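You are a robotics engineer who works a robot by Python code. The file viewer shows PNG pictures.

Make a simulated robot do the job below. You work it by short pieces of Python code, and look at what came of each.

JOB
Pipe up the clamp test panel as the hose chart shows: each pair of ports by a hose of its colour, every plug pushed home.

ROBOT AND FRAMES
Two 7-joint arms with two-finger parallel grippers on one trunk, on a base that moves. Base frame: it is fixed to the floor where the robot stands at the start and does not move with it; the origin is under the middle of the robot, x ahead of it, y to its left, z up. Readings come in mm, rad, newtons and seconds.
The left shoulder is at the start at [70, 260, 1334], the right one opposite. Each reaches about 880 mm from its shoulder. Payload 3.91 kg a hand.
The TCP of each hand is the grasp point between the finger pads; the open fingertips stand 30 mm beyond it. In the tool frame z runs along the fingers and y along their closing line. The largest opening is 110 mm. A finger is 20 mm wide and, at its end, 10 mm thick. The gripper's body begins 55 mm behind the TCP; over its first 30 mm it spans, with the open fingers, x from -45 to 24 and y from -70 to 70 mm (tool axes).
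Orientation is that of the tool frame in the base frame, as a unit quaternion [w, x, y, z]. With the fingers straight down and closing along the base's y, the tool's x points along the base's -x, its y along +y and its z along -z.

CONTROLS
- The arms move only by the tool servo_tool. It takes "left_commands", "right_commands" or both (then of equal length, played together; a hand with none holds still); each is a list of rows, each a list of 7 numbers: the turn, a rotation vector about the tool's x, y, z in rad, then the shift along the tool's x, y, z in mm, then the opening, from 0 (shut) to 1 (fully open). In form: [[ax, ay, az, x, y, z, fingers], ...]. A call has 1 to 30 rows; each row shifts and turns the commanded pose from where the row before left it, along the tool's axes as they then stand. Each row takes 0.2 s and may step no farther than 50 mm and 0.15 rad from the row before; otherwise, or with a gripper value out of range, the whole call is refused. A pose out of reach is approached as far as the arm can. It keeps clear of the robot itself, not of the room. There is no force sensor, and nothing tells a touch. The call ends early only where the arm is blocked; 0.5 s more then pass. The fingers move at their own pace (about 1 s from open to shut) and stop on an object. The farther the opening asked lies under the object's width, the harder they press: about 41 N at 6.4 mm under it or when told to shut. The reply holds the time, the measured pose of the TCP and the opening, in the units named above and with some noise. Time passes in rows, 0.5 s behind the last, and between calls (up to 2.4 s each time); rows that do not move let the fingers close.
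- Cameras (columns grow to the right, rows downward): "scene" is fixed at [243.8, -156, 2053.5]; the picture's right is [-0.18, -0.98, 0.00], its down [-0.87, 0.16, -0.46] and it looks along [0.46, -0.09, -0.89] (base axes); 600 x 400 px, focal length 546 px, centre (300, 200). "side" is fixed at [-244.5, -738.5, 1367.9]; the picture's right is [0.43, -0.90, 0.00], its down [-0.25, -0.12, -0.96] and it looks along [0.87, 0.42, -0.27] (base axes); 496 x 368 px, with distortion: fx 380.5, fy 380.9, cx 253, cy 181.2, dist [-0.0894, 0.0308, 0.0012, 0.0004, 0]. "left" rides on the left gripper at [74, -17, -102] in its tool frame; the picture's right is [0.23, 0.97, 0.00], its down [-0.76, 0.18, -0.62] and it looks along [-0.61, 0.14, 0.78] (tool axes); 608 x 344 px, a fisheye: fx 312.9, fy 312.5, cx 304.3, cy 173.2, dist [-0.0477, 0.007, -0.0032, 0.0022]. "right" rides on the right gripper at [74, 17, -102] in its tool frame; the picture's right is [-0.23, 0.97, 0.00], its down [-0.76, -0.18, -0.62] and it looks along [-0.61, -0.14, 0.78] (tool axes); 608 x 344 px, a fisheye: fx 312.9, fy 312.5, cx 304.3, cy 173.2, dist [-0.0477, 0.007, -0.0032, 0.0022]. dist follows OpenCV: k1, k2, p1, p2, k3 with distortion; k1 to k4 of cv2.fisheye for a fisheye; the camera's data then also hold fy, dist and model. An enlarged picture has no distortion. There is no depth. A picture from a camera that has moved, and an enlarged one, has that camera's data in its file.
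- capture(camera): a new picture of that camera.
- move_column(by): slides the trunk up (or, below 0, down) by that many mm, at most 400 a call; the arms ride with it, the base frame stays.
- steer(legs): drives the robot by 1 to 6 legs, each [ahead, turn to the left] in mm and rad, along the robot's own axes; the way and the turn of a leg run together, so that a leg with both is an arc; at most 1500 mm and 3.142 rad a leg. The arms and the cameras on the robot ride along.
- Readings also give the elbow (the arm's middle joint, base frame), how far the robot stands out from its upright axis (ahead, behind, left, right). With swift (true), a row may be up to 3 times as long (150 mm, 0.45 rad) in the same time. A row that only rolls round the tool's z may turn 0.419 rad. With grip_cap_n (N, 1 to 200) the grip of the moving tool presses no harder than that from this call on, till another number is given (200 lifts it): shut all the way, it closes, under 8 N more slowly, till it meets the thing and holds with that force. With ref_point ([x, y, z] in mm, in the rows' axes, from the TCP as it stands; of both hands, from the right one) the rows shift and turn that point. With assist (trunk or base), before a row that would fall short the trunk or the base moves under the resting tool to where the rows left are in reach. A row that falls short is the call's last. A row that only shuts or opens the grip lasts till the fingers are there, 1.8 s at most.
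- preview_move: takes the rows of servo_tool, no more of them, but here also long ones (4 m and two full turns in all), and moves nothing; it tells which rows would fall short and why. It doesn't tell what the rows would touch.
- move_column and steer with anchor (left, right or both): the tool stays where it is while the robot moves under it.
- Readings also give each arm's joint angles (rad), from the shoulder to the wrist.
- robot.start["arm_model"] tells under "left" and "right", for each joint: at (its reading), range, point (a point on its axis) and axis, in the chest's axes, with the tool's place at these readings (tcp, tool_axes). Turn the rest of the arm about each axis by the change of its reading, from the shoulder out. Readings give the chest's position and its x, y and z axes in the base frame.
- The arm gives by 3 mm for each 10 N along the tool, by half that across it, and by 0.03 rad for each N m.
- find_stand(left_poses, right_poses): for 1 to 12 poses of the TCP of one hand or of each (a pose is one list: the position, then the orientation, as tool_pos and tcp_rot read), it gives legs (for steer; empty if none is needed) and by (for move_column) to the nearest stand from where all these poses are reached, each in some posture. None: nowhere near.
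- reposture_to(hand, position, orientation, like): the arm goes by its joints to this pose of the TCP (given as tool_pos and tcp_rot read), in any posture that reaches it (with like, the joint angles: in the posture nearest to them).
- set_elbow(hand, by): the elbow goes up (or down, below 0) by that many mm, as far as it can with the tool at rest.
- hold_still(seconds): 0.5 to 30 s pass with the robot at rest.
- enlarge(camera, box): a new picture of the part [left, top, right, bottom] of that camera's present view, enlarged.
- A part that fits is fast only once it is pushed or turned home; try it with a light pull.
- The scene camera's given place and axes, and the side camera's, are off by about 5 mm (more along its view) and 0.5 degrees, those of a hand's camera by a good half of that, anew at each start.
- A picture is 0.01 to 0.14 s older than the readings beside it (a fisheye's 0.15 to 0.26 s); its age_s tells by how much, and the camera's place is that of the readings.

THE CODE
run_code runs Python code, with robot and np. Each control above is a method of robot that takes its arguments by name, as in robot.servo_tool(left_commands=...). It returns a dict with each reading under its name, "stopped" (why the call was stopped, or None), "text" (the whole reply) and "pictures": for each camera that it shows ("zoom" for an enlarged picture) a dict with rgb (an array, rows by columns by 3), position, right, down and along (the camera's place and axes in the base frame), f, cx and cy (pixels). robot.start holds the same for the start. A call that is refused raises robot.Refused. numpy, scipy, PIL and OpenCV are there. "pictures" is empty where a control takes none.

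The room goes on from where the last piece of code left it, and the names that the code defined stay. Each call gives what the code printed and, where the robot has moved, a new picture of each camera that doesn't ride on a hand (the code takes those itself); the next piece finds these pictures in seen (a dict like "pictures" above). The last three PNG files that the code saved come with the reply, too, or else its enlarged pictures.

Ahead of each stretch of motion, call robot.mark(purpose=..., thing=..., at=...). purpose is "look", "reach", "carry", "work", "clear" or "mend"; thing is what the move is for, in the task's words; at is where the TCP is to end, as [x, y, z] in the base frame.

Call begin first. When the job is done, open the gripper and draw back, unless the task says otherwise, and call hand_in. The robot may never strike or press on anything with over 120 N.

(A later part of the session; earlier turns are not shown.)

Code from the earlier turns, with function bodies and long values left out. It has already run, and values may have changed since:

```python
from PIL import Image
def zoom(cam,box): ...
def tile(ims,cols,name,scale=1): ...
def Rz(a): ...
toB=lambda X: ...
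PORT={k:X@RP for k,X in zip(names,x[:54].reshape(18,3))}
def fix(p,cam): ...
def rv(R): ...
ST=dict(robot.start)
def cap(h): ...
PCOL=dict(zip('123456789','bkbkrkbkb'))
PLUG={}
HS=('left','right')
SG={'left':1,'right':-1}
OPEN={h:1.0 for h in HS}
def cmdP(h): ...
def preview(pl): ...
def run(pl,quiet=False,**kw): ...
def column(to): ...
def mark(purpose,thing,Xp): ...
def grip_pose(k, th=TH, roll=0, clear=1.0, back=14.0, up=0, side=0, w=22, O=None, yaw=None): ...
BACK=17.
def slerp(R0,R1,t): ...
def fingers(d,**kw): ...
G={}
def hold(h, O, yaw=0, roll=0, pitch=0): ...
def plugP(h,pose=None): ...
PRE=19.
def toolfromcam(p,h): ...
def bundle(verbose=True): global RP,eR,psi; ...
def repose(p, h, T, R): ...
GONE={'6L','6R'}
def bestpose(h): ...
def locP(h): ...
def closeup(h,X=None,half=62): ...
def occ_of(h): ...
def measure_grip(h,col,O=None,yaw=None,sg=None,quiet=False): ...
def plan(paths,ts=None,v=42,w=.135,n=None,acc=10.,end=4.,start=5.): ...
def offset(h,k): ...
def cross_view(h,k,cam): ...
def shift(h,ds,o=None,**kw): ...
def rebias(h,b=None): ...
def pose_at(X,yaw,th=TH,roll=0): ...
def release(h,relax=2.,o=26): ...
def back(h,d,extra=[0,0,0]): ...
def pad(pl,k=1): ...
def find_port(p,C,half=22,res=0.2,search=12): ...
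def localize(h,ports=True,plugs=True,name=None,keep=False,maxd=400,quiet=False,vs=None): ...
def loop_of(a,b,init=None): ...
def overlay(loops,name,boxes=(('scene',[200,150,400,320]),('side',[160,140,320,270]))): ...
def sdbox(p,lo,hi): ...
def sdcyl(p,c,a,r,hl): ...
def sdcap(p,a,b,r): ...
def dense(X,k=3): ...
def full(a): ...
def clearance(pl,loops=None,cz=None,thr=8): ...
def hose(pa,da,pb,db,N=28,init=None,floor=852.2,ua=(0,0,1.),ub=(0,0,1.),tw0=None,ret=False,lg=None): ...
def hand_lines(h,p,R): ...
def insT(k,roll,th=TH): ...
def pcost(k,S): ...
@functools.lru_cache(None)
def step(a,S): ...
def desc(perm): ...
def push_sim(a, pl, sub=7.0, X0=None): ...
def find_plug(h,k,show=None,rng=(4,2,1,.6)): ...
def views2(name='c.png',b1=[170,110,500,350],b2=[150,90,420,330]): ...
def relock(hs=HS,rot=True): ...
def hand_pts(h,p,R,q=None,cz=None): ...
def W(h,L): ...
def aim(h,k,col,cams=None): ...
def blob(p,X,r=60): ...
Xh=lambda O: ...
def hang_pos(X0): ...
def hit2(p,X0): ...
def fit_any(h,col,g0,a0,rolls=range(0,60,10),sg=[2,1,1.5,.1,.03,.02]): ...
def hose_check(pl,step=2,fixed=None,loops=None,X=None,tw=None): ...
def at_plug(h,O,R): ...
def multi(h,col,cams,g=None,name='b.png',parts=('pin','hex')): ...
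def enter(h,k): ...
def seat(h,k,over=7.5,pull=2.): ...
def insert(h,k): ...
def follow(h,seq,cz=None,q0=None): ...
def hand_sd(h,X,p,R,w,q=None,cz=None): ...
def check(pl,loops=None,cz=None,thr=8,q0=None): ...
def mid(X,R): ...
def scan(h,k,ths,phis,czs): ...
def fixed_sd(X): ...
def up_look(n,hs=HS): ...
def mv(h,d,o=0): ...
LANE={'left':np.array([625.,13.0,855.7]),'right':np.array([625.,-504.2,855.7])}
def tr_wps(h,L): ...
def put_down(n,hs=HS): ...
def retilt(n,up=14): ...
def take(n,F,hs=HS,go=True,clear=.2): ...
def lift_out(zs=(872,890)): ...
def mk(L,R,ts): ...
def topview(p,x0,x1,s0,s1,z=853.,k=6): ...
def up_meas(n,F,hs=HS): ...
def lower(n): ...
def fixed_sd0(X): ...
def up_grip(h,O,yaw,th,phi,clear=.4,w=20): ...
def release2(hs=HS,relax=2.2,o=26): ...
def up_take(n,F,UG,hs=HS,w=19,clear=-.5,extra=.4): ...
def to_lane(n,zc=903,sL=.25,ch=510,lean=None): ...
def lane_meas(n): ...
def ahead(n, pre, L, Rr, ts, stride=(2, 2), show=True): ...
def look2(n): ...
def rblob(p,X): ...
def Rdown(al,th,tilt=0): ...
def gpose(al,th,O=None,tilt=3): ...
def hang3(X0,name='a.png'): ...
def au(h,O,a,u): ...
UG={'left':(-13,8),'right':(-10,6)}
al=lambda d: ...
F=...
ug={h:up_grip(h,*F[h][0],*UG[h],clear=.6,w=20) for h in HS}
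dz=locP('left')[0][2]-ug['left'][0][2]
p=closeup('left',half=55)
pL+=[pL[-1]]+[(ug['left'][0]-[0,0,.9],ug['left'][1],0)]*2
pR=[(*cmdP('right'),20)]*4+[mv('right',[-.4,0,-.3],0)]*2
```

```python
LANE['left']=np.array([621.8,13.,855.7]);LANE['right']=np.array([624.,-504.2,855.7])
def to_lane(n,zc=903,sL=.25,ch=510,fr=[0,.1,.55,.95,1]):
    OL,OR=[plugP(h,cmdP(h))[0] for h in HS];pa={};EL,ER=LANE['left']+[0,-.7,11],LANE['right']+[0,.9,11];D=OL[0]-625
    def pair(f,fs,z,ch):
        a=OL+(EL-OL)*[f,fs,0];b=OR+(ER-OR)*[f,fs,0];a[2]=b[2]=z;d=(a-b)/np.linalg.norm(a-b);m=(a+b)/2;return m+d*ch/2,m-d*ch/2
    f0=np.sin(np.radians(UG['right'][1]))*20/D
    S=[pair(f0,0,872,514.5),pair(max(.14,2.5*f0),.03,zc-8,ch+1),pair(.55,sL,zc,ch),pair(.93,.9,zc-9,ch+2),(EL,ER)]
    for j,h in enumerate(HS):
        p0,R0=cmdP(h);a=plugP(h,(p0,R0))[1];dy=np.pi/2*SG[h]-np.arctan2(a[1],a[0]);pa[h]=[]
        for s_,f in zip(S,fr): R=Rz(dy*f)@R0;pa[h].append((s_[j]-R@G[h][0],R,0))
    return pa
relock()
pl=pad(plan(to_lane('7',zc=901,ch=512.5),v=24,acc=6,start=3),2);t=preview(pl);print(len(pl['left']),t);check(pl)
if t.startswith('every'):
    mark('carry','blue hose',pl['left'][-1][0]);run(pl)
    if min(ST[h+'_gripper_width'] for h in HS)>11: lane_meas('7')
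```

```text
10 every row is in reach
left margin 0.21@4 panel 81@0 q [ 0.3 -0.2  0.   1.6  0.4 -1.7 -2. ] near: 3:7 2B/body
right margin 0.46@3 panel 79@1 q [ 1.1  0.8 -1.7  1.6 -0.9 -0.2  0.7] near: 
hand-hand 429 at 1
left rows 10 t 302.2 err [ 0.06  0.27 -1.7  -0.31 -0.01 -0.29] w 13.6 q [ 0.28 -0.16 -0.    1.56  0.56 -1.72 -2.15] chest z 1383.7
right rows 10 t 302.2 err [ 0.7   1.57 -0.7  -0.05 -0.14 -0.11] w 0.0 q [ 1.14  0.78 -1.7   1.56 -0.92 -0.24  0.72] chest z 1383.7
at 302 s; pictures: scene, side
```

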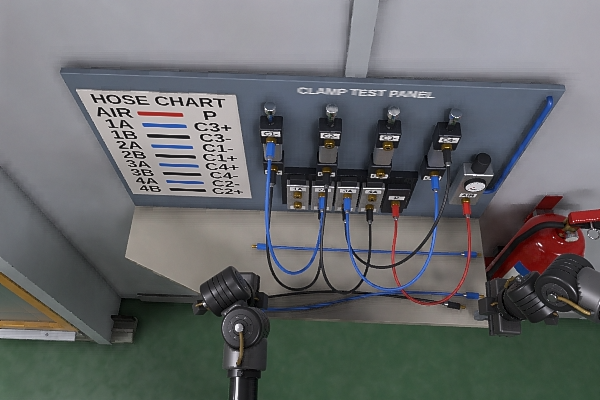

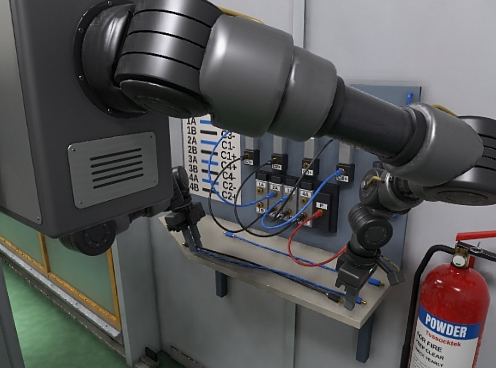

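```python
G.pop('right');OPEN['right']=0
localize('right');localize('left')
a=closeup('right',toB(np.array([670,-490,855.])),half=80)
tile([topview(a,620,710,-530,-430,z=855.7,k=7),topview(fix(zoom('scene',[400,270,500,330]),'scene'),620,710,-520,-340,z=853,k=5),zoom('scene',[250,260,500,340])['rgb'],closeup('left',half=55)['rgb']],2,'a.png')
scan('right','7R',(-5,-2,0),(0,3),(1385,))
```

```text
right seen 3R:0.4 
   loc-reading [-0.07 -1.1  -0.18] loc-cam [-0.23 -0.11 -0.36] loc-cmd [ 0.66  0.44 -0.89] [-0.14 -0.19 -0.1 ] sd [0.57 0.34 0.37]
left seen 1B:0.8 3L:0.4 
   loc-reading [ 0.36  0.89 -0.06] loc-cam [ 1.2   1.46 -0.72] loc-cmd [ 0.46  1.15 -1.76] [-0.34 -0.1  -0.24] sd [0.4  0.38 0.31]
r 7R   -5  0.36/ 63/  5 |  0.38/ 70/  6
r 7R   -2  0.36/ 62/  0 |  0.37/ 69/  0
r 7R    0  0.36/ 62/ -2 |  0.37/ 68/ -3
at 302 s; pictures: a.png
```

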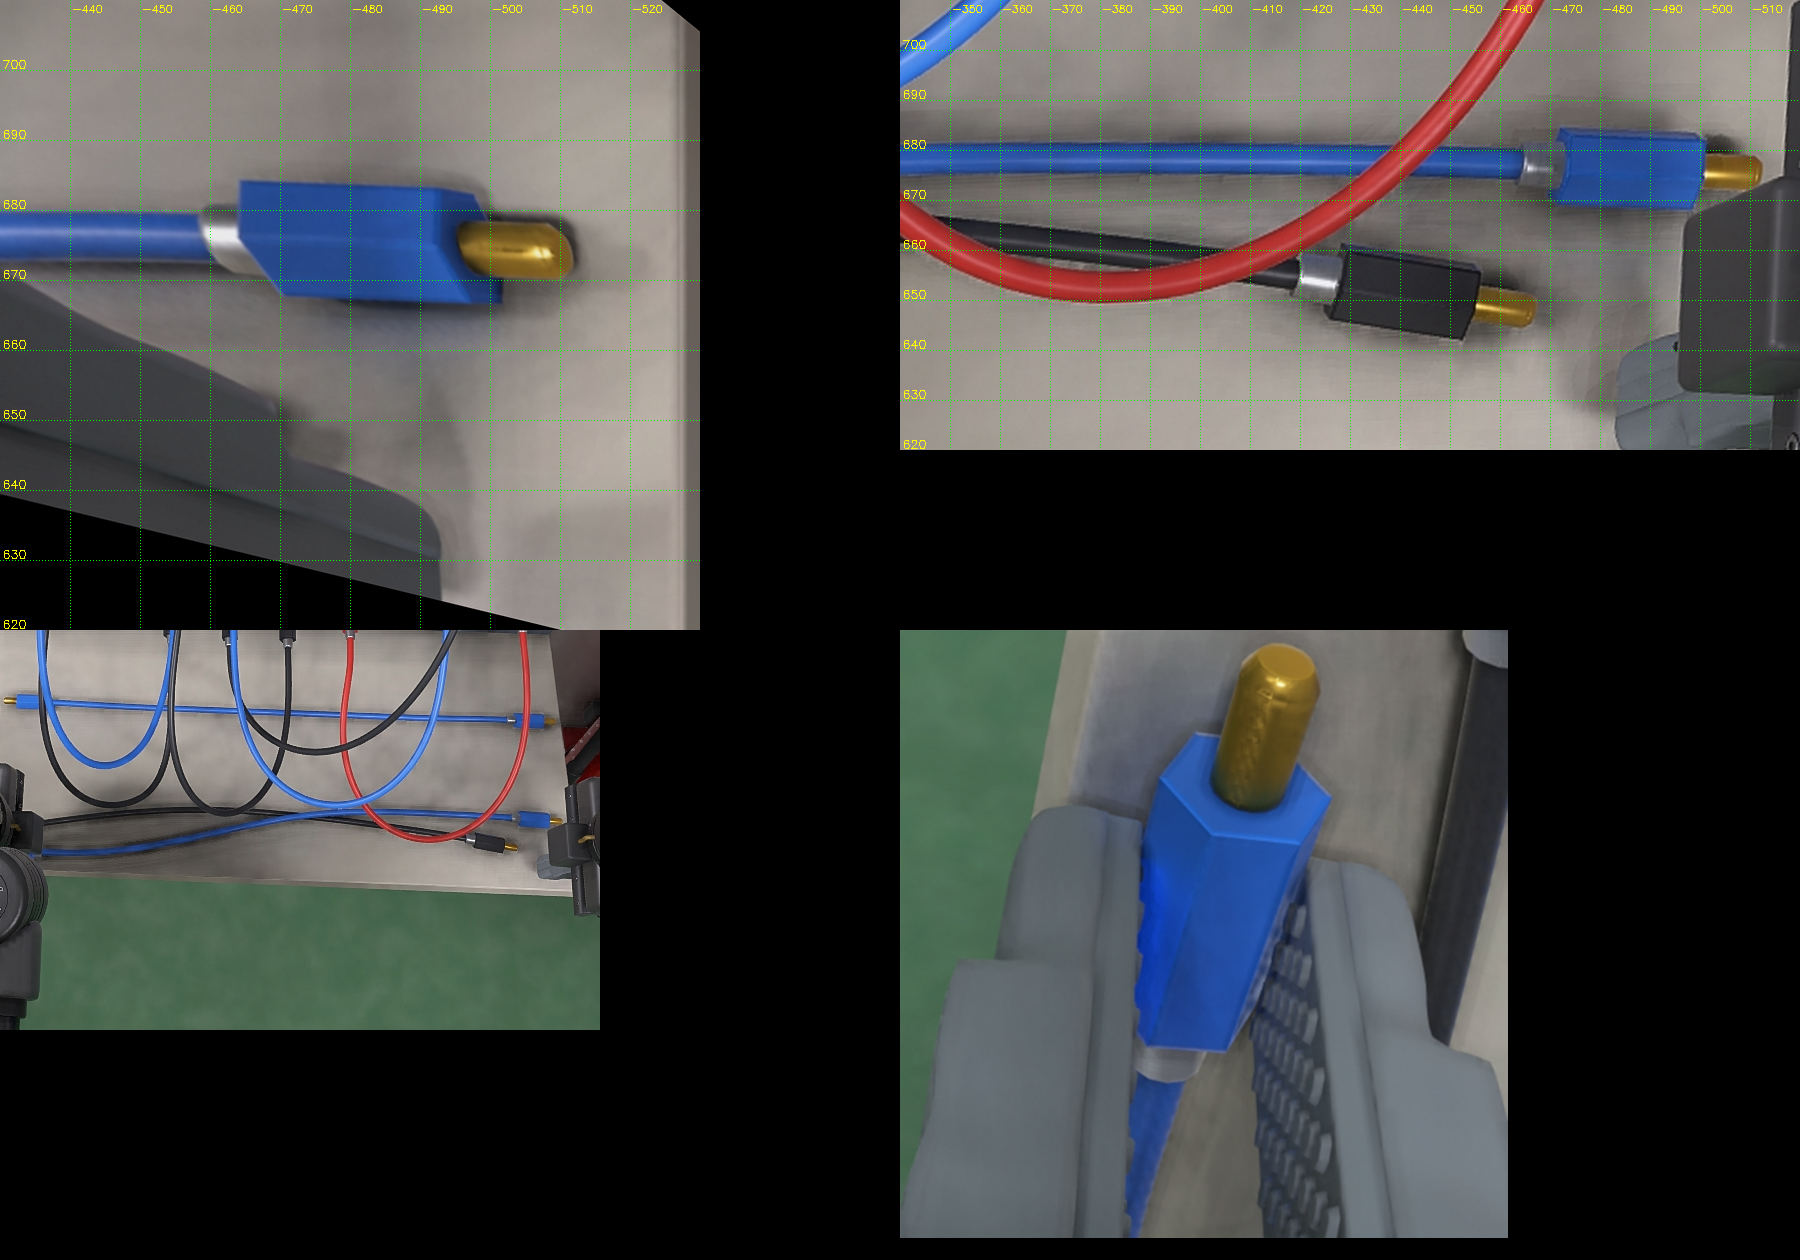

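```python
PLUG['7R']=[np.array([674.6,-498.7,855.7]),np.radians(-92.3)];GONE.discard('7R')
UG['right']=(-2,2);gR=up_grip('right',*PLUG['7R'],*UG['right'],w=21);relock(('right',));p0,R0=cmdP('right')
Rw=[(*mid([648,-490,879],slerp(R0,gR[1],.5)),21),(gR[0]+[0,0,15],gR[1],21)]
pl=pad(plan({'right':Rw},v=22),2);t=preview(pl);print(len(pl['right']),t,np.round(p0+30*R0[:,2]));check(pl)
if t.startswith('every'):
    mark('mend','blue hose',pl['right'][-1][0]);run(pl);localize('right');F['right']=find_plug('right','7R',rng=(6,4,2,1,.6));tile([F['right'][1]],1,'c.png')
    up_take('7',F,UG,hs=('right',),w=21,clear=.3,extra=.3)
```

```text
6 every row is in reach [ 625. -489.  865.]
right margin 0.39@3 panel 64@3 q [ 1.2  0.6 -1.8  1.2 -1.1 -0.1  0.8] near: 2:0 AIR/body, 3:-5 AIR/body, 4:-5 AIR/body, 5:-5 AIR/body
hand-hand 417 at 3
right rows 6 t 303.5 err [-0.43 -1.12  0.72 -0.28  0.11 -0.14] w 21.1 q [ 1.22  0.56 -1.73  1.23 -1.1  -0.17  0.74] chest z 1383.7
right seen 3R:1.3 7R:2.9 
   loc-reading [ 0.59  0.8  -0.62] loc-cam [-0.03 -1.27 -0.19] loc-cmd [ 0.17 -0.27  0.1 ] [-0.16  0.08  0.05] sd [0.33 0.3  0.36]
7R moved [-0.39  0.86  0.01] yaw -92.2 69 0.07
every row is in reach
right rows 6 t 305.1 err [-0.71 -1.11  0.21 -0.3   0.27 -0.04] w 14.1 q [ 1.19  0.54 -1.73  1.2  -1.07 -0.17  0.71] chest z 1383.7
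right roll 0 plug in tool [12.953 -0.344 24.913] axis [ 1.    -0.004 -0.014] rms 0.03 sd [0.233 0.091 0.493 0.058 0.012 0.007]
   lifted by [-1.   0.5  0.2]
at 305 s; pictures: scene, side, c.png, a.png
```

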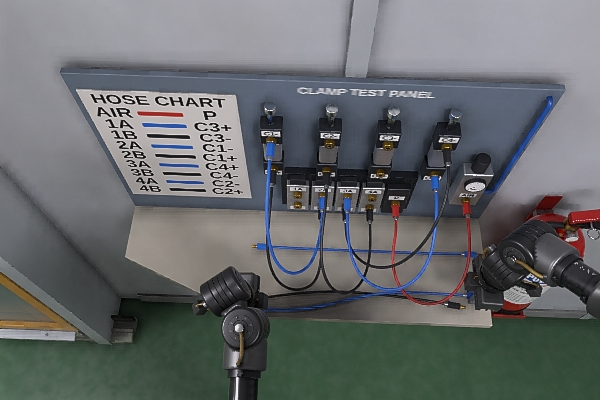

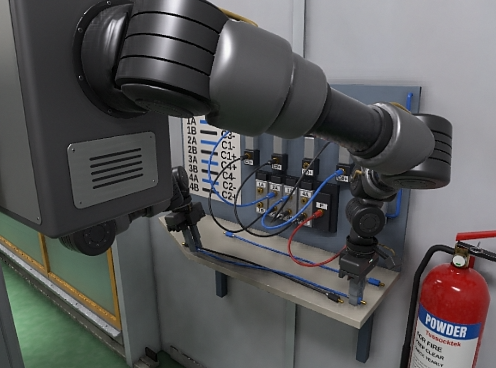

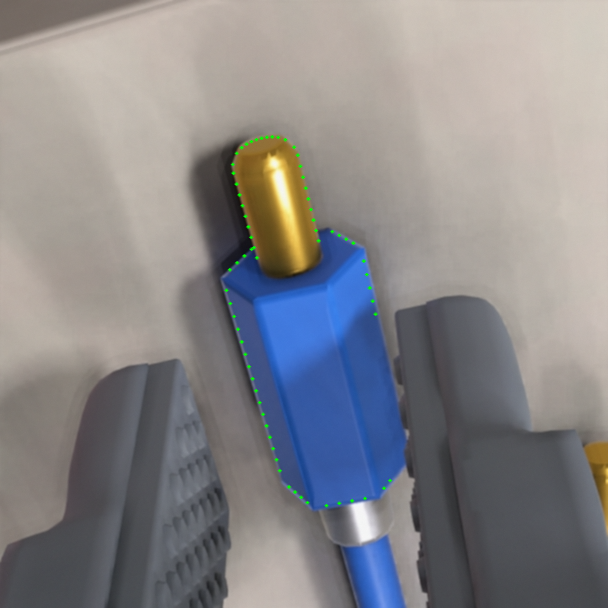

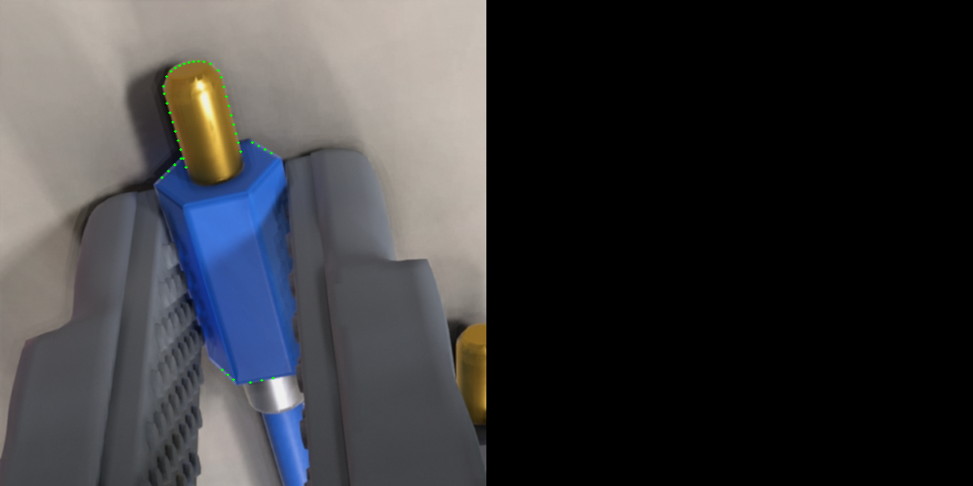

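```python
localize('left',quiet=True);G['left'],o=fit_any('left',PCOL['7'],G['left'][0],G['left'][1][:,0],rolls=range(-30,31,15),sg=[1.5,1,.6,.1,.02,.02]);relock()
OL,OR=[plugP(h,cmdP(h))[0] for h in HS];print(OL,OR,np.linalg.norm(OL-OR))
EL,ER=LANE['left']+[0,-.7,11],LANE['right']+[0,.9,11]
a=plugP('right',cmdP('right'))[1];dy=-np.pi/2-np.arctan2(a[1],a[0]);R0=cmdP('right')[1]
Rw=[(np.array(O)-Rz(dy*f)@R0@G['right'][0],Rz(dy*f)@R0,0) for O,f in(([OR[0]-2,OR[1]+.5,878],0),([660,-498.8,893],.3),([632,-501.3,890],.9),(ER,1))]
Lw=tr_wps('left',[[OL[0],OL[1]-1,876],[OL[0],OL[1]-1.2,888],[EL[0],EL[1]-.5,886],EL])
pl=pad(plan({'left':Lw,'right':Rw},ts=[.22,.45,.75,1],v=22,acc=6,start=3),2);t=preview(pl);print(len(pl['left']),t);check(pl)
print([round(np.linalg.norm(plugP('left',a)[0]-plugP('right',b)[0]),1) for a,b in zip(pl['left'],pl['right'])])
if t.startswith('every'):
    mark('carry','blue hose',pl['right'][-1][0]);run(pl)
    if min(ST[h+'_gripper_width'] for h in HS)>11: lane_meas('7')
```

```text
left roll 15 plug in tool [17.569 -0.266 25.723] axis [ 0.976 -0.002 -0.218] rms 0.11 sd [0.373 0.234 0.486 0.037 0.009 0.008]
[621.878  13.588 864.816] [ 673.21  -497.354  855.937] 513.5904427922571
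9 every row is in reach
left margin 0.21@3 panel 93@6 q [ 0.3 -0.2  0.   1.6  0.5 -1.7 -2.1] near: 
right margin 0.35@2 panel 66@0 q [ 1.2  0.6 -1.8  1.5 -1.  -0.2  0.8] near: 0:-6 AIR/body, 1:-6 AIR/body, 2:0 AIR/body
hand-hand 406 at 5
[np.float64(512.9), np.float64(512.0), np.float64(512.2), np.float64(512.7), np.float64(513.9), np.float64(515.0), np.float64(515.6), np.float64(515.6), np.float64(515.6)]
left rows 9 t 307.2 err [ 1.1  -1.09 -0.49  0.03  0.12 -0.03] w 12.5 q [ 0.28 -0.16 -0.    1.56  0.55 -1.73 -2.14] chest z 1384.0
right rows 9 t 307.2 err [ 0.92  0.25 -1.04  0.3  -0.07 -0.06] w 14.1 q [ 1.18  0.66 -1.74  1.47 -1.08 -0.26  0.81] chest z 1384.0
left seen 1B:0.9 3L:0.8 
   loc-reading [0.71 1.2  0.3 ] loc-cam [ 0.61  0.04 -0.02] loc-cmd [ 1.85  0.12 -0.2 ] [ 0.08  0.03 -0.06] sd [0.4  0.38 0.31]
left roll 30 plug in tool [18.528 -0.243 26.205] axis [ 0.972 -0.002 -0.233] rms 0.1 sd [0.398 0.376 0.449 0.029 0.009 0.01 ]
left [array([623.79,  13.25, 865.85]), array([-0.  ,  1.  ,  0.01])]
right seen 3R:0.4 
   loc-reading [-0.01  0.59 -0.38] loc-cam [-1.06 -1.25 -0.31] loc-cmd [ 0.89  0.84 -1.42] [ 0.3  -0.01 -0.06] sd [0.55 0.33 0.38]
right roll 0 plug in tool [12.854 -0.308 25.033] axis [ 1.    -0.003 -0.007] rms 0.08 sd [0.225 0.093 0.494 0.056 0.012 0.007]
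right [array([ 624.84, -502.35,  865.1 ]), array([-0.  , -1.  , -0.03])]
at 307 s; pictures: scene, side, a.png
```

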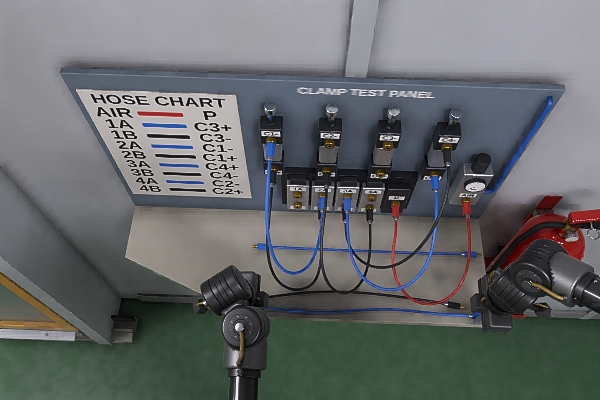

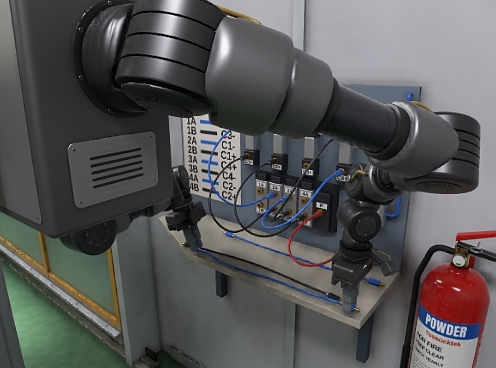

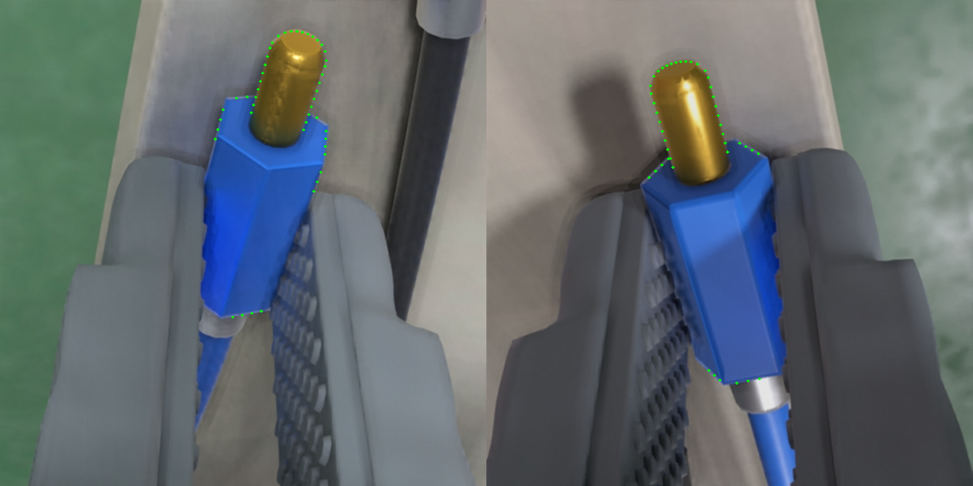

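```python
lower('7')
if all(abs(plugP(h,locP(h))[0][2]-856)<2.8 for h in HS):
    put_down('7');mark('clear','blue hose',cmdP('left')[0]+[0,0,41]);column(1425.)
    pl=retilt('7');print(len(pl['left']),preview(pl));check(pl)
tile([cap('left')['rgb'],cap('right')['rgb']],2,'a.png')
```

```text
left rows 3 t 307.9 err [ 0.3  -1.8   1.85  0.05  0.1  -0.19] w 12.5 q [ 0.27 -0.17  0.01  1.55  0.55 -1.7  -2.15] chest z 1384.1
right rows 3 t 307.9 err [ 0.47  0.24 -3.34  0.3  -0.07 -0.06] w 14.1 q [ 1.17  0.65 -1.74  1.44 -1.06 -0.26  0.79] chest z 1384.1
left [622.2  12.7 858.8]
right [ 625.8 -504.2  855.8]
at 308 s; pictures: scene, side, a.png
```

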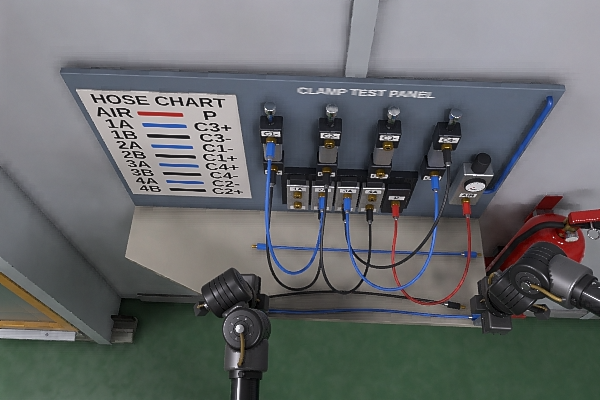

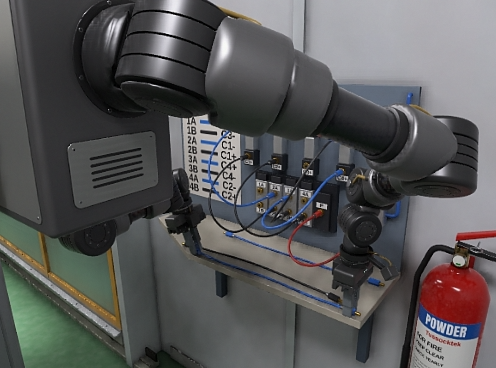

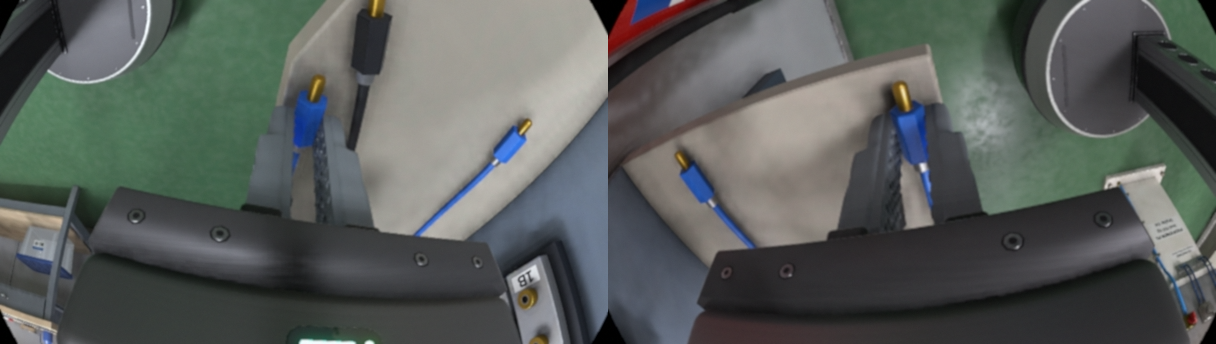

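```python
put_down('7');mark('clear','blue hose',cmdP('left')[0]+[0,0,41]);column(1425.)
F=look2('7')
for h in HS: PLUG['7'+h[0].upper()]=F[h][0]
pl=retilt('7');print(len(pl['left']),preview(pl));check(pl)
```

```text
column 41.0 [array([ 1.6, -1.1,  0.6,  0.1,  0.5, -0.1]), array([ 1.1,  1.6, -3.7,  0.3, -0.1, -0.1])]
left seen 1B:0.7 3L:1.3 
   loc-reading [ 0.23  1.41 -0.93] loc-cam [-0.04  1.65  0.34] loc-cmd [ 1.89  0.27 -0.3 ] [ 0.11  0.49 -0.07] sd [0.43 0.42 0.32]
right seen 3R:0.4 
   loc-reading [ 0.5  -0.53  0.3 ] loc-cam [-1.7   0.28 -0.85] loc-cmd [ 1.59  1.07 -3.44] [ 0.31 -0.07 -0.09] sd [0.52 0.35 0.4 ]
7L moved [-1.98 -1.07  0.01] yaw 91.8 82 0.14
7R moved [-1.54 -0.61  0.01] yaw -91.4 74 0.09
15 left hand would fall short: row 3 (row 3: the arm would meet the robot's body; short by 7.0 mm and 0.07 rad; another posture of the arm reaches the last pose; with assist the robot looks for a place from which the rows are in reach)
left margin 0.12@11 panel 69@12 q [ 0.6  0.  -1.2  1.   0.5 -1.9 -1.3] near: 4:5 2B/body, 5:-3 2B/body, 6:-8 2B/body, 7:-13 2B/body, 8:-18 2B/body, 9:-17 2B/body, 10:-14 2B/body, 11:-15 4B/wrist, 12:-20 4B/wrist, 13:-20 4B/wrist, 14:-19 4B/wrist
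right margin 0.03@9 panel 69@12 q [ 1.2 -0.  -2.3  0.8 -1.4 -0.2  1.1] near: 7:3 AIR/rail, 8:-5 AIR/rail, 9:-11 AIR/rail, 10:-13 3B/wrist, 11:-21 3B/wrist, 12:-24 3B/wrist, 13:-24 3B/wrist, 14:-23 3B/wrist
hand-hand 62 at 14
at 310 s; pictures: scene, side, a.png
```

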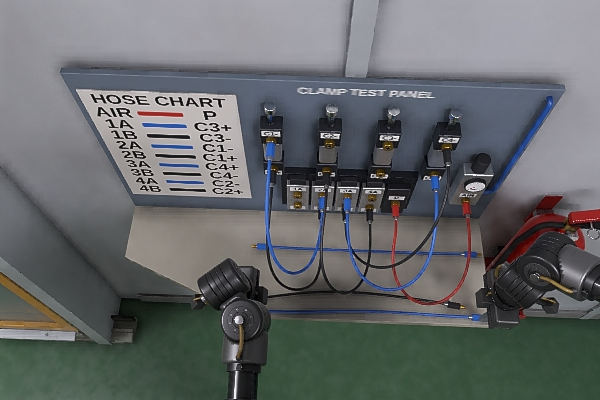

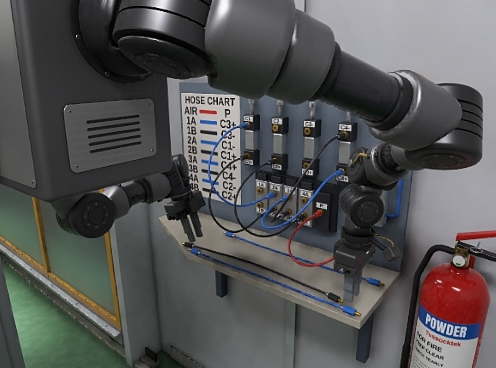

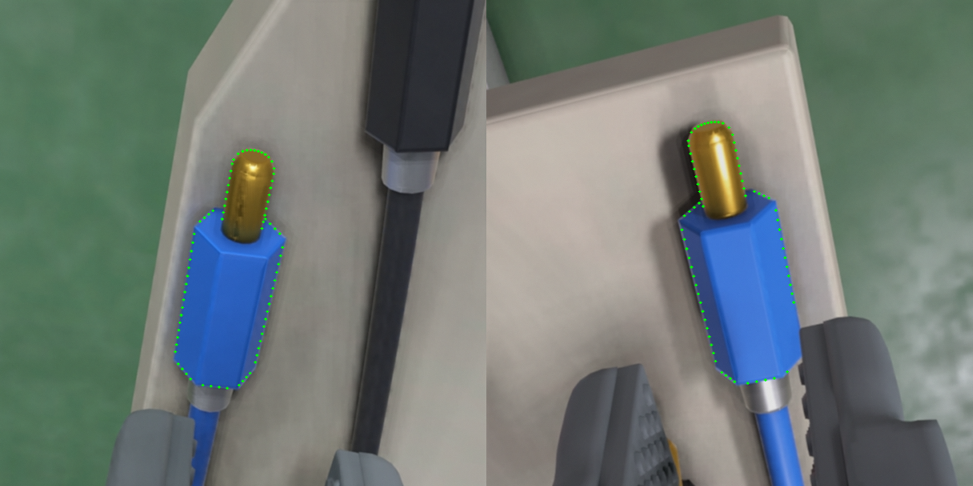

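```python
def retilt(n,up=14,r1=20,r2=15,dz=.55,f1=.5):
    pa={}
    for h in HS:
        O,yaw=PLUG[n+h[0].upper()];yaw=np.pi/2*SG[h];gp_=grip_pose(None,back=BACK,O=O,yaw=yaw);c=O-[0,15*SG[h],0];p0,R0=cmdP(h);z0=(p0+24*R0[:,2])[2]-c[2]
        th0=np.degrees(np.arcsin(R0[1,2]*SG[h]));ra=r1 if h=='left' else 20
        pa[h]=[(*pose_at(c+[-7,0,max(22,dz*z0)],90*SG[h],f1*th0+(1-f1)*25,-SG[h]*ra),21),(*pose_at(c+[-6,0,24],90*SG[h],34,-SG[h]*r2),21),(gp_[0]+[0,0,up],gp_[1],21)]
    return pad(plan(pa,ts=[.4,.72,1]),2)
for r1 in (8,13,26):
    pl=retilt('7',r1=r1,dz=.4);print(r1,preview(pl)[:120])
pl=retilt('7',r1=13,dz=.4)
A,B=PORT['C2-'],PORT['4A']
L=[([620,9,876],76,-14),([608,0,900],44,-20),([596,-25,975],10,-22),([610,-70,1100],0,-24),([680,-110,1190],0,-14),([755,-135,1210],0,-4),(A-[34,0,0],0,0),(A-[PRE,0,0],0,0)]
Rr=[([623,-480,876],-77,5),([610,-425,900],-45,8),([595,-395,965],-14,4),([592,-370,1030],0,4),([594,-350,1055],0,4),([595,-340,1062],0,4),([595,-338,1064],0,4),([595,-338,1064],0,4)]
ts=[.08,.18,.32,.52,.7,.87,.96,1]
c=ahead('7',pl,L,Rr,ts)
```

```text
8 every row is in reach
13 every row is in reach
26 left hand would fall short: row 2, 3 (row 2: the arm would meet the robot's body; short by 5.0 mm and 0.052 rad; another
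left margin 0.12@11 panel 55@15 q [ 0.6  0.  -1.2  0.9  0.5 -1.8 -1.2] near: 
right margin 0.03@9 panel 55@15 q [ 1.1 -0.  -2.3  0.8 -1.4 -0.2  1.1] near: 
hand-hand 61 at 14
left margin 0.17@1 panel 57@0 q [ 1.8  0.1 -1.9  1.5 -1.1 -0.4 -0.2] near: 0:-19 4B/wrist, 1:-7 2B/body, 2:-14 2B/body, 3:-9 2B/body, 4:-2 2B/rail
right margin 0.00@12 panel 57@0 q [ 1.8 -0.1 -2.5  2.3 -1.3 -1.   1.1] near: 0:-23 3B/wrist, 1:-18 3A/wrist, 2:-13 AIR/rail, 3:-5 AIR/rail, 4:5 AIR/rail
hand-hand 63 at 0
1: ch440 z835 tw-0.1 hand37 AIR:75 | 3: ch425 z820 tw-0.2 hand42 AIR:67 | 5: ch401 z829 tw-0.2 hand42 AIR:59 | 7: ch380 z844 tw-0.2 hand41 AIR:55 | 9: ch370 z869 tw-0.2 hand41 AIR:56 | 11: ch364 z903 tw-0.3 hand41 AIR:65 | 13: ch346 z954 tw-0.4 hand40 2B:69 | 15: ch317 z1004 tw-0.7 hand40 2A:67 | 17: ch294 z1035 tw-0.9 hand38 2A:75 | 19: ch287 z1054 tw-1.0 hand35 3A:94 | 21: ch300 z1062 tw-0.8 hand34 3A:93 | 23: ch324 z1064 tw-0.7 hand35 3A:94 | 25: ch329 z1064 tw-0.7 hand35 3A:94 | 26: ch329 z1064 tw-0.7 hand35 3A:94
rows 21 carry 27 every row is in reach
at 310 s; pictures: scene, side
```

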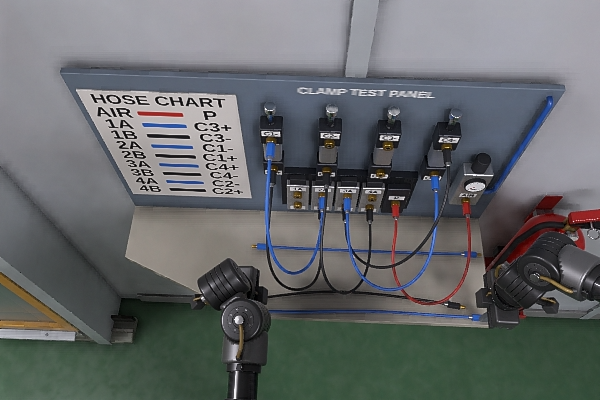

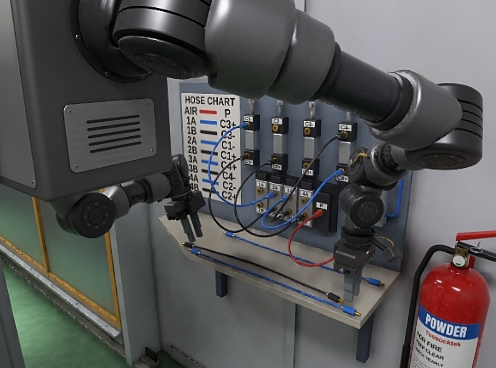

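```python
L=[([620,9,876],76,-14),([608,0,900],44,-20),([596,-15,980],10,-22),([615,-40,1115],0,-24),([685,-90,1195],0,-14),([757,-130,1210],0,-4),(A-[34,0,0],0,0),(A-[PRE,0,0],0,0)]
Rr=[([623,-480,876],-77,5),([610,-425,900],-45,8),([596,-385,965],-14,4),([598,-295,1050],0,-3),([668,-228,1066],0,-8),([755,-233,1028],0,-6),(B-[34,-1,-1],0,-4),(B-[PRE,0,0],0,-4)]
c=ahead('7',pl,L,Rr,ts)
```

```text
left margin 0.12@11 panel 55@15 q [ 0.6  0.  -1.2  0.9  0.5 -1.8 -1.2] near: 
right margin 0.03@9 panel 55@15 q [ 1.1 -0.  -2.3  0.8 -1.4 -0.2  1.1] near: 
hand-hand 61 at 14
left margin 0.17@1 panel 57@0 q [ 1.8  0.1 -1.9  1.5 -1.1 -0.4 -0.2] near: 0:-18 4B/wrist, 1:-7 2B/body, 2:-15 2B/body, 3:-9 2B/body, 4:-0 2B/rail
right margin 0.00@12 panel 55@24 q [ 1.4  0.  -1.9  1.2 -0.9 -0.8 -0.5] near: 0:-23 3B/wrist, 1:-18 3A/wrist, 2:-13 AIR/rail, 3:-4 AIR/rail, 4:6 AIR/rail
hand-hand -6 at 21
1: ch440 z835 tw-0.1 hand37 AIR:75 | 3: ch424 z820 tw-0.2 hand42 AIR:67 | 5: ch400 z830 tw-0.2 hand42 AIR:59 | 7: ch380 z846 tw-0.2 hand41 AIR:55 | 9: ch369 z872 tw-0.3 hand41 AIR:56 | 11: ch364 z909 tw-0.3 hand41 AIR:66 | 13: ch334 z966 tw-0.5 hand40 2B:73 | 15: ch276 z1018 tw-0.8 hand39 2A:66 | 17: ch214 z1042 tw-1.3 hand39 2A:65 | 19: ch189 z1047 tw-1.8 hand38 3B:50 | 21: ch211 z1020 tw-2.2 hand35 3B:21 | 23: ch228 z1005 tw-2.2 hand33 3B:11 | 25: ch228 z1004 tw-2.2 hand33 3B:13 | 26: ch228 z1004 tw-2.2 hand33 3B:13
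rows 21 carry 27 every row is in reach
at 310 s; pictures: scene, side
```

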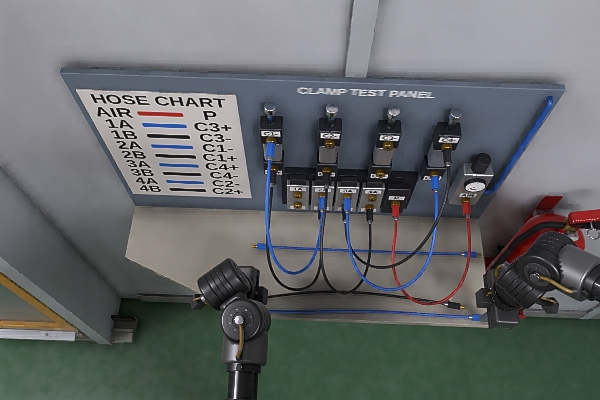

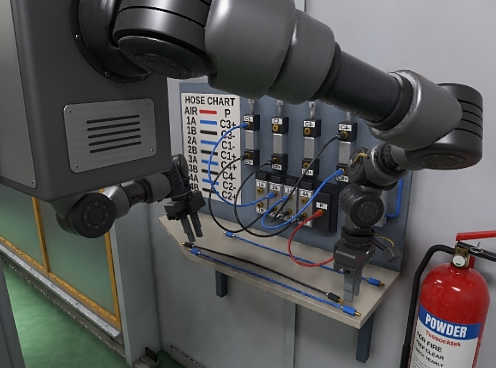

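```python
L=[([620,9,876],76,-14),([608,0,900],44,-20),([596,-20,980],10,-22),([615,-55,1115],0,-24),([685,-100,1195],0,-15),([757,-132,1210],0,-6),(A-[34,0,0],0,-4),(A-[PRE,0,0],0,-4)]
Rr=[([623,-480,876],-77,5),([610,-425,900],-45,8),([598,-400,965],-14,2),([606,-385,1045],0,-2),([626,-365,1095],0,-4),([640,-357,1112],0,-4),([643,-355,1115],0,-4),([644,-355,1116],0,-4)]
c=ahead('7',pl,L,Rr,ts)
```

```text
left margin 0.12@11 panel 55@15 q [ 0.6  0.  -1.2  0.9  0.5 -1.8 -1.2] near: 
right margin 0.03@9 panel 55@15 q [ 1.1 -0.  -2.3  0.8 -1.4 -0.2  1.1] near: 
hand-hand 61 at 14
left margin 0.17@1 panel 57@0 q [ 1.8  0.1 -1.9  1.5 -1.  -0.4 -0.3] near: 0:-19 4B/wrist, 1:-7 2B/body, 2:-14 2B/body, 3:-9 2B/body, 4:-2 2B/rail
right margin 0.00@14 panel 57@0 q [ 1.9  0.  -2.4  2.2 -1.2 -0.8  0.7] near: 0:-23 3B/wrist, 1:-18 3A/wrist, 2:-13 AIR/rail, 3:-5 AIR/rail, 4:5 AIR/rail
hand-hand 63 at 0
1: ch440 z835 tw-0.1 hand37 AIR:75 | 3: ch425 z820 tw-0.2 hand42 AIR:68 | 5: ch400 z829 tw-0.2 hand42 AIR:59 | 7: ch380 z844 tw-0.2 hand41 AIR:55 | 9: ch372 z869 tw-0.2 hand41 AIR:56 | 11: ch369 z905 tw-0.3 hand40 AIR:64 | 13: ch361 z960 tw-0.5 hand39 2B:71 | 15: ch347 z1016 tw-0.7 hand37 2A:66 | 17: ch318 z1059 tw-0.9 hand36 2A:68 | 19: ch286 z1087 tw-0.9 hand36 2A:87 | 21: ch272 z1101 tw-0.6 hand36 3B:82 | 23: ch286 z1106 tw-0.5 hand36 3B:78 | 25: ch290 z1108 tw-0.5 hand37 3B:78 | 26: ch290 z1108 tw-0.5 hand37 3B:78
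rows 21 carry 27 every row is in reach
at 310 s; pictures: scene, side
```

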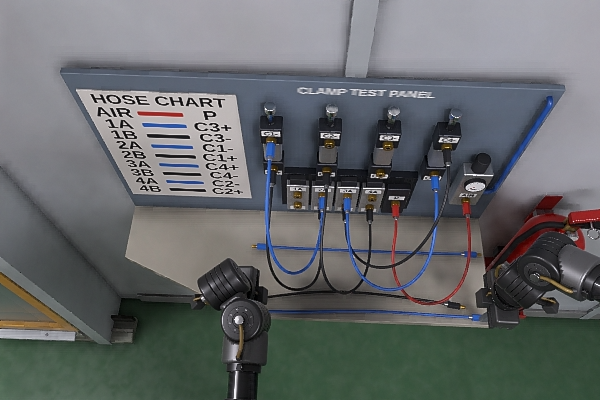

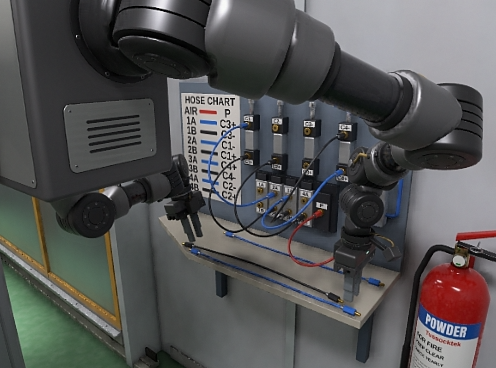

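```python
t=preview(pl)
if t.startswith('every'):
    mark('reach','blue hose',pl['left'][-1][0]);run(pl);F=look2('7');Image.open('a.png').save('c.png')
    views2('b.png',[250,190,500,340],[170,150,380,320])
```

```text
left rows 15 t 314.1 err [ 3.65  0.4  -0.56  0.44 -0.02 -0.06] w 20.7 q [ 0.66 -0.03 -1.27  0.84  0.8  -1.86 -1.48] chest z 1424.2
right rows 15 t 314.1 err [ 1.49  0.39 -2.03  0.53 -0.61  0.32] w 20.2 q [ 1.13  0.01 -2.17  0.8  -1.47 -0.34  1.08] chest z 1424.2
left seen 3L:0.8 8L:0.9 
   loc-reading [-1.65 -0.86 -0.18] loc-cam [-0.75  0.02 -0.91] loc-cmd [ 1.99 -0.55 -0.82] [ 0.16  0.05 -0.08] sd [0.31 0.32 0.33]
right seen 3R:0.2 
   loc-reading [-0.04  0.86 -0.89] loc-cam [0.08 0.15 0.78] loc-cmd [ 1.37  1.23 -2.9 ] [ 0.47 -0.5   0.17] sd [0.48 0.39 0.39]
7L moved [-0.56  0.27 -0.  ] yaw 92.2 56 0.06
7R moved [-0.33 -0.3  -0.  ] yaw -91.6 56 0.09
at 314 s; pictures: scene, side, a.png, c.png, b.png
```

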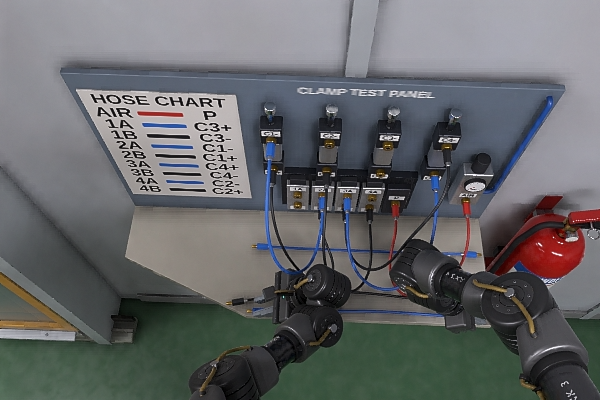

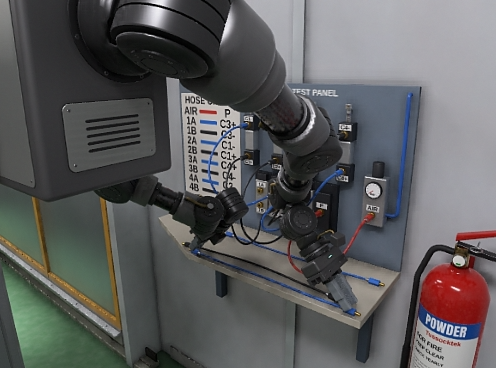

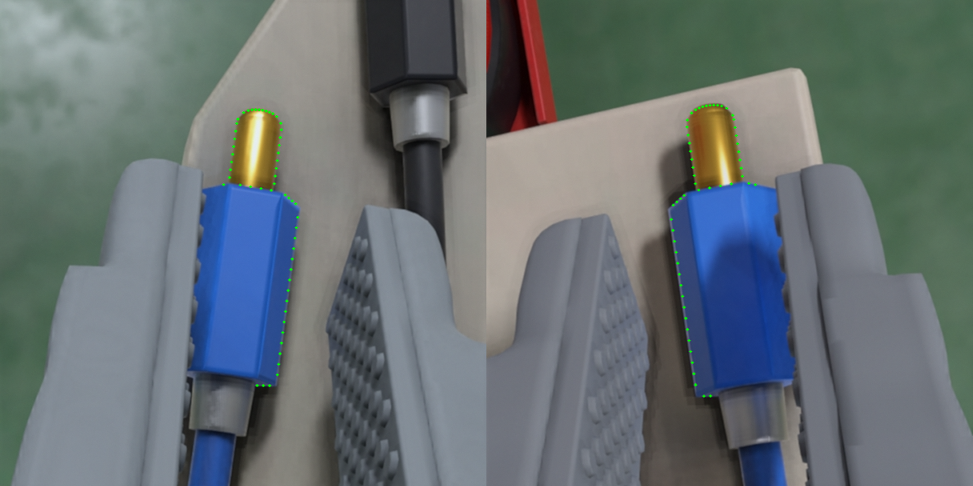

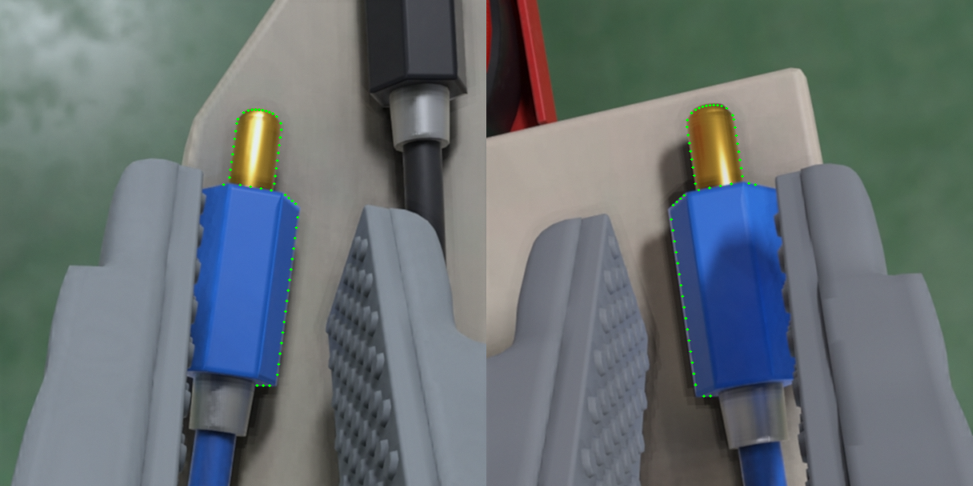

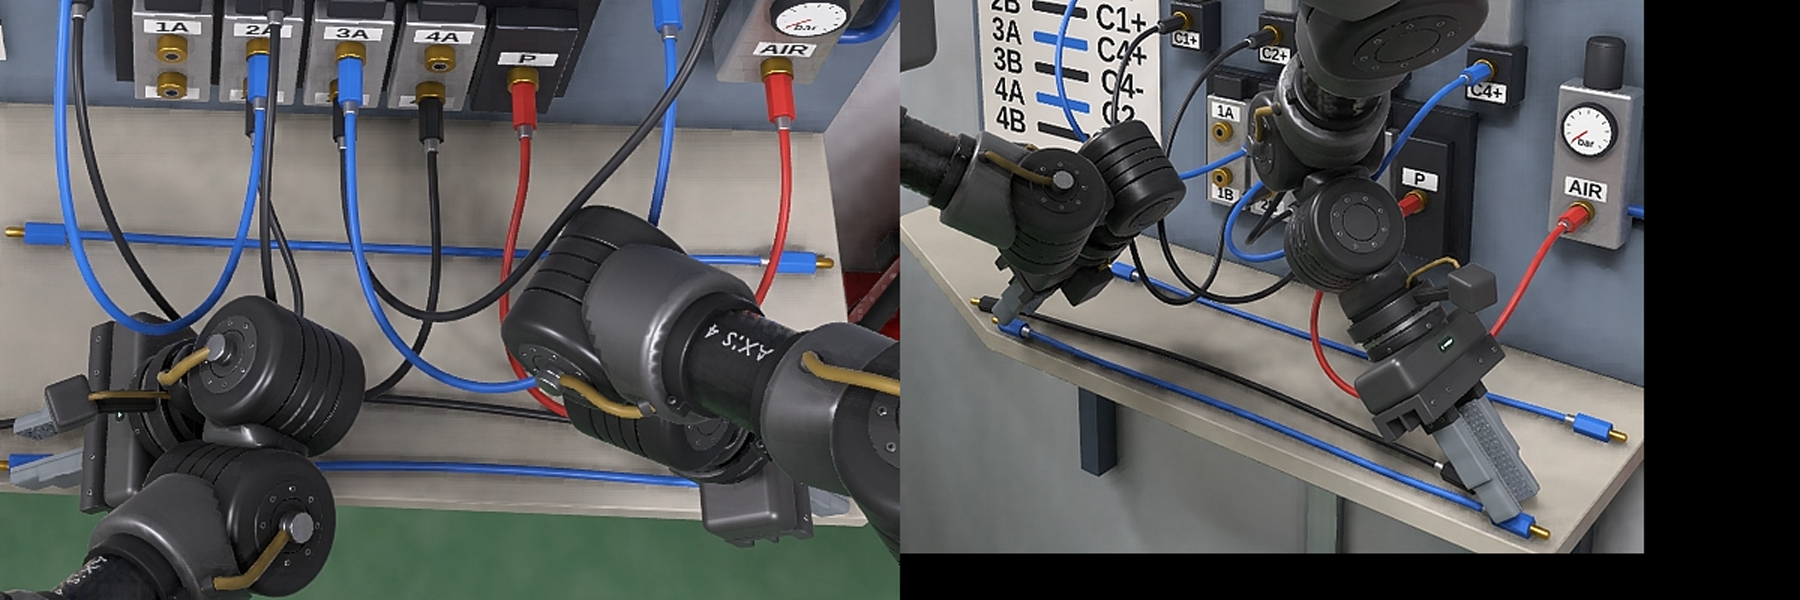

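```python
take('7',F,clear=0.)
relock();OL=plugP('left',cmdP('left'))[0];L[0]=([OL[0],8,876],76,-14)
pl=mk(L,Rr,ts);print(len(pl['left']),preview(pl));check(pl)
print([np.round(plugP('left',a)[0]-plugP('left',cmdP('left'))[0],1) for a in pl['left'][:5]])
```

```text
every row is in reach
left rows 6 t 316.0 err [-0.44 -0.84  0.3   0.31 -0.08 -0.01] w 14.0 q [ 0.64 -0.07 -1.21  0.75  0.78 -1.8  -1.45] chest z 1424.2
right rows 6 t 316.0 err [-0.59 -0.77  1.43 -0.03  0.18 -0.02] w 14.0 q [ 1.09 -0.03 -2.19  0.66 -1.44 -0.3   1.02] chest z 1424.2
left seen 3L:0.7 8L:0.5 
   loc-reading [ 0.59 -0.02  0.6 ] loc-cam [-0.16 -0.04 -0.55] loc-cmd [ 0.15 -0.88  0.89] [ 0.26 -0.06 -0.01] sd [0.29 0.31 0.31]
left plug in tool [ 6.925 -0.232 37.763] axis [ 0.74  -0.001  0.672] fit [-0.09  0.23 -0.  ] [-0.  -0.   0.1] 38 0.11
right seen 3R:0.4 
   loc-reading [ 0.22  1.45 -0.25] loc-cam [-0.84 -0.04 -0.2 ] loc-cmd [-0.31  0.69  1.17] [0.02 0.13 0.13] sd [0.49 0.39 0.39]
right plug in tool [ 6.748 -0.226 37.887] axis [ 0.743 -0.004  0.669] fit [0.04 0.23 0.  ] [ 0.3 -0.   0.2] 38 0.11
27 every row is in reach
left margin 0.17@2 panel 56@0 q [ 1.8  0.1 -1.9  1.5 -1.1 -0.5 -0.3] near: 0:-24 4B/wrist, 1:-9 4B/wrist, 2:-14 2B/body, 3:-10 2B/body, 4:-2 2B/rail, 5:7 2B/rail
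right margin 0.01@12 panel 57@0 q [ 1.9  0.  -2.4  2.2 -1.2 -0.8  0.7] near: 0:-28 3B/wrist, 1:-23 3B/wrist, 2:-13 AIR/rail, 3:-7 AIR/rail, 4:4 AIR/rail
hand-hand 62 at 1
[array([ 0.3, -0.3,  1.8]), array([ 0.6, -0.8,  5.2]), array([ 0.8, -1.7, 10.2]), array([ 0.4, -3. , 16.8]), array([-0.8, -4.6, 23.5])]
at 316 s; pictures: scene, side, a.png
```

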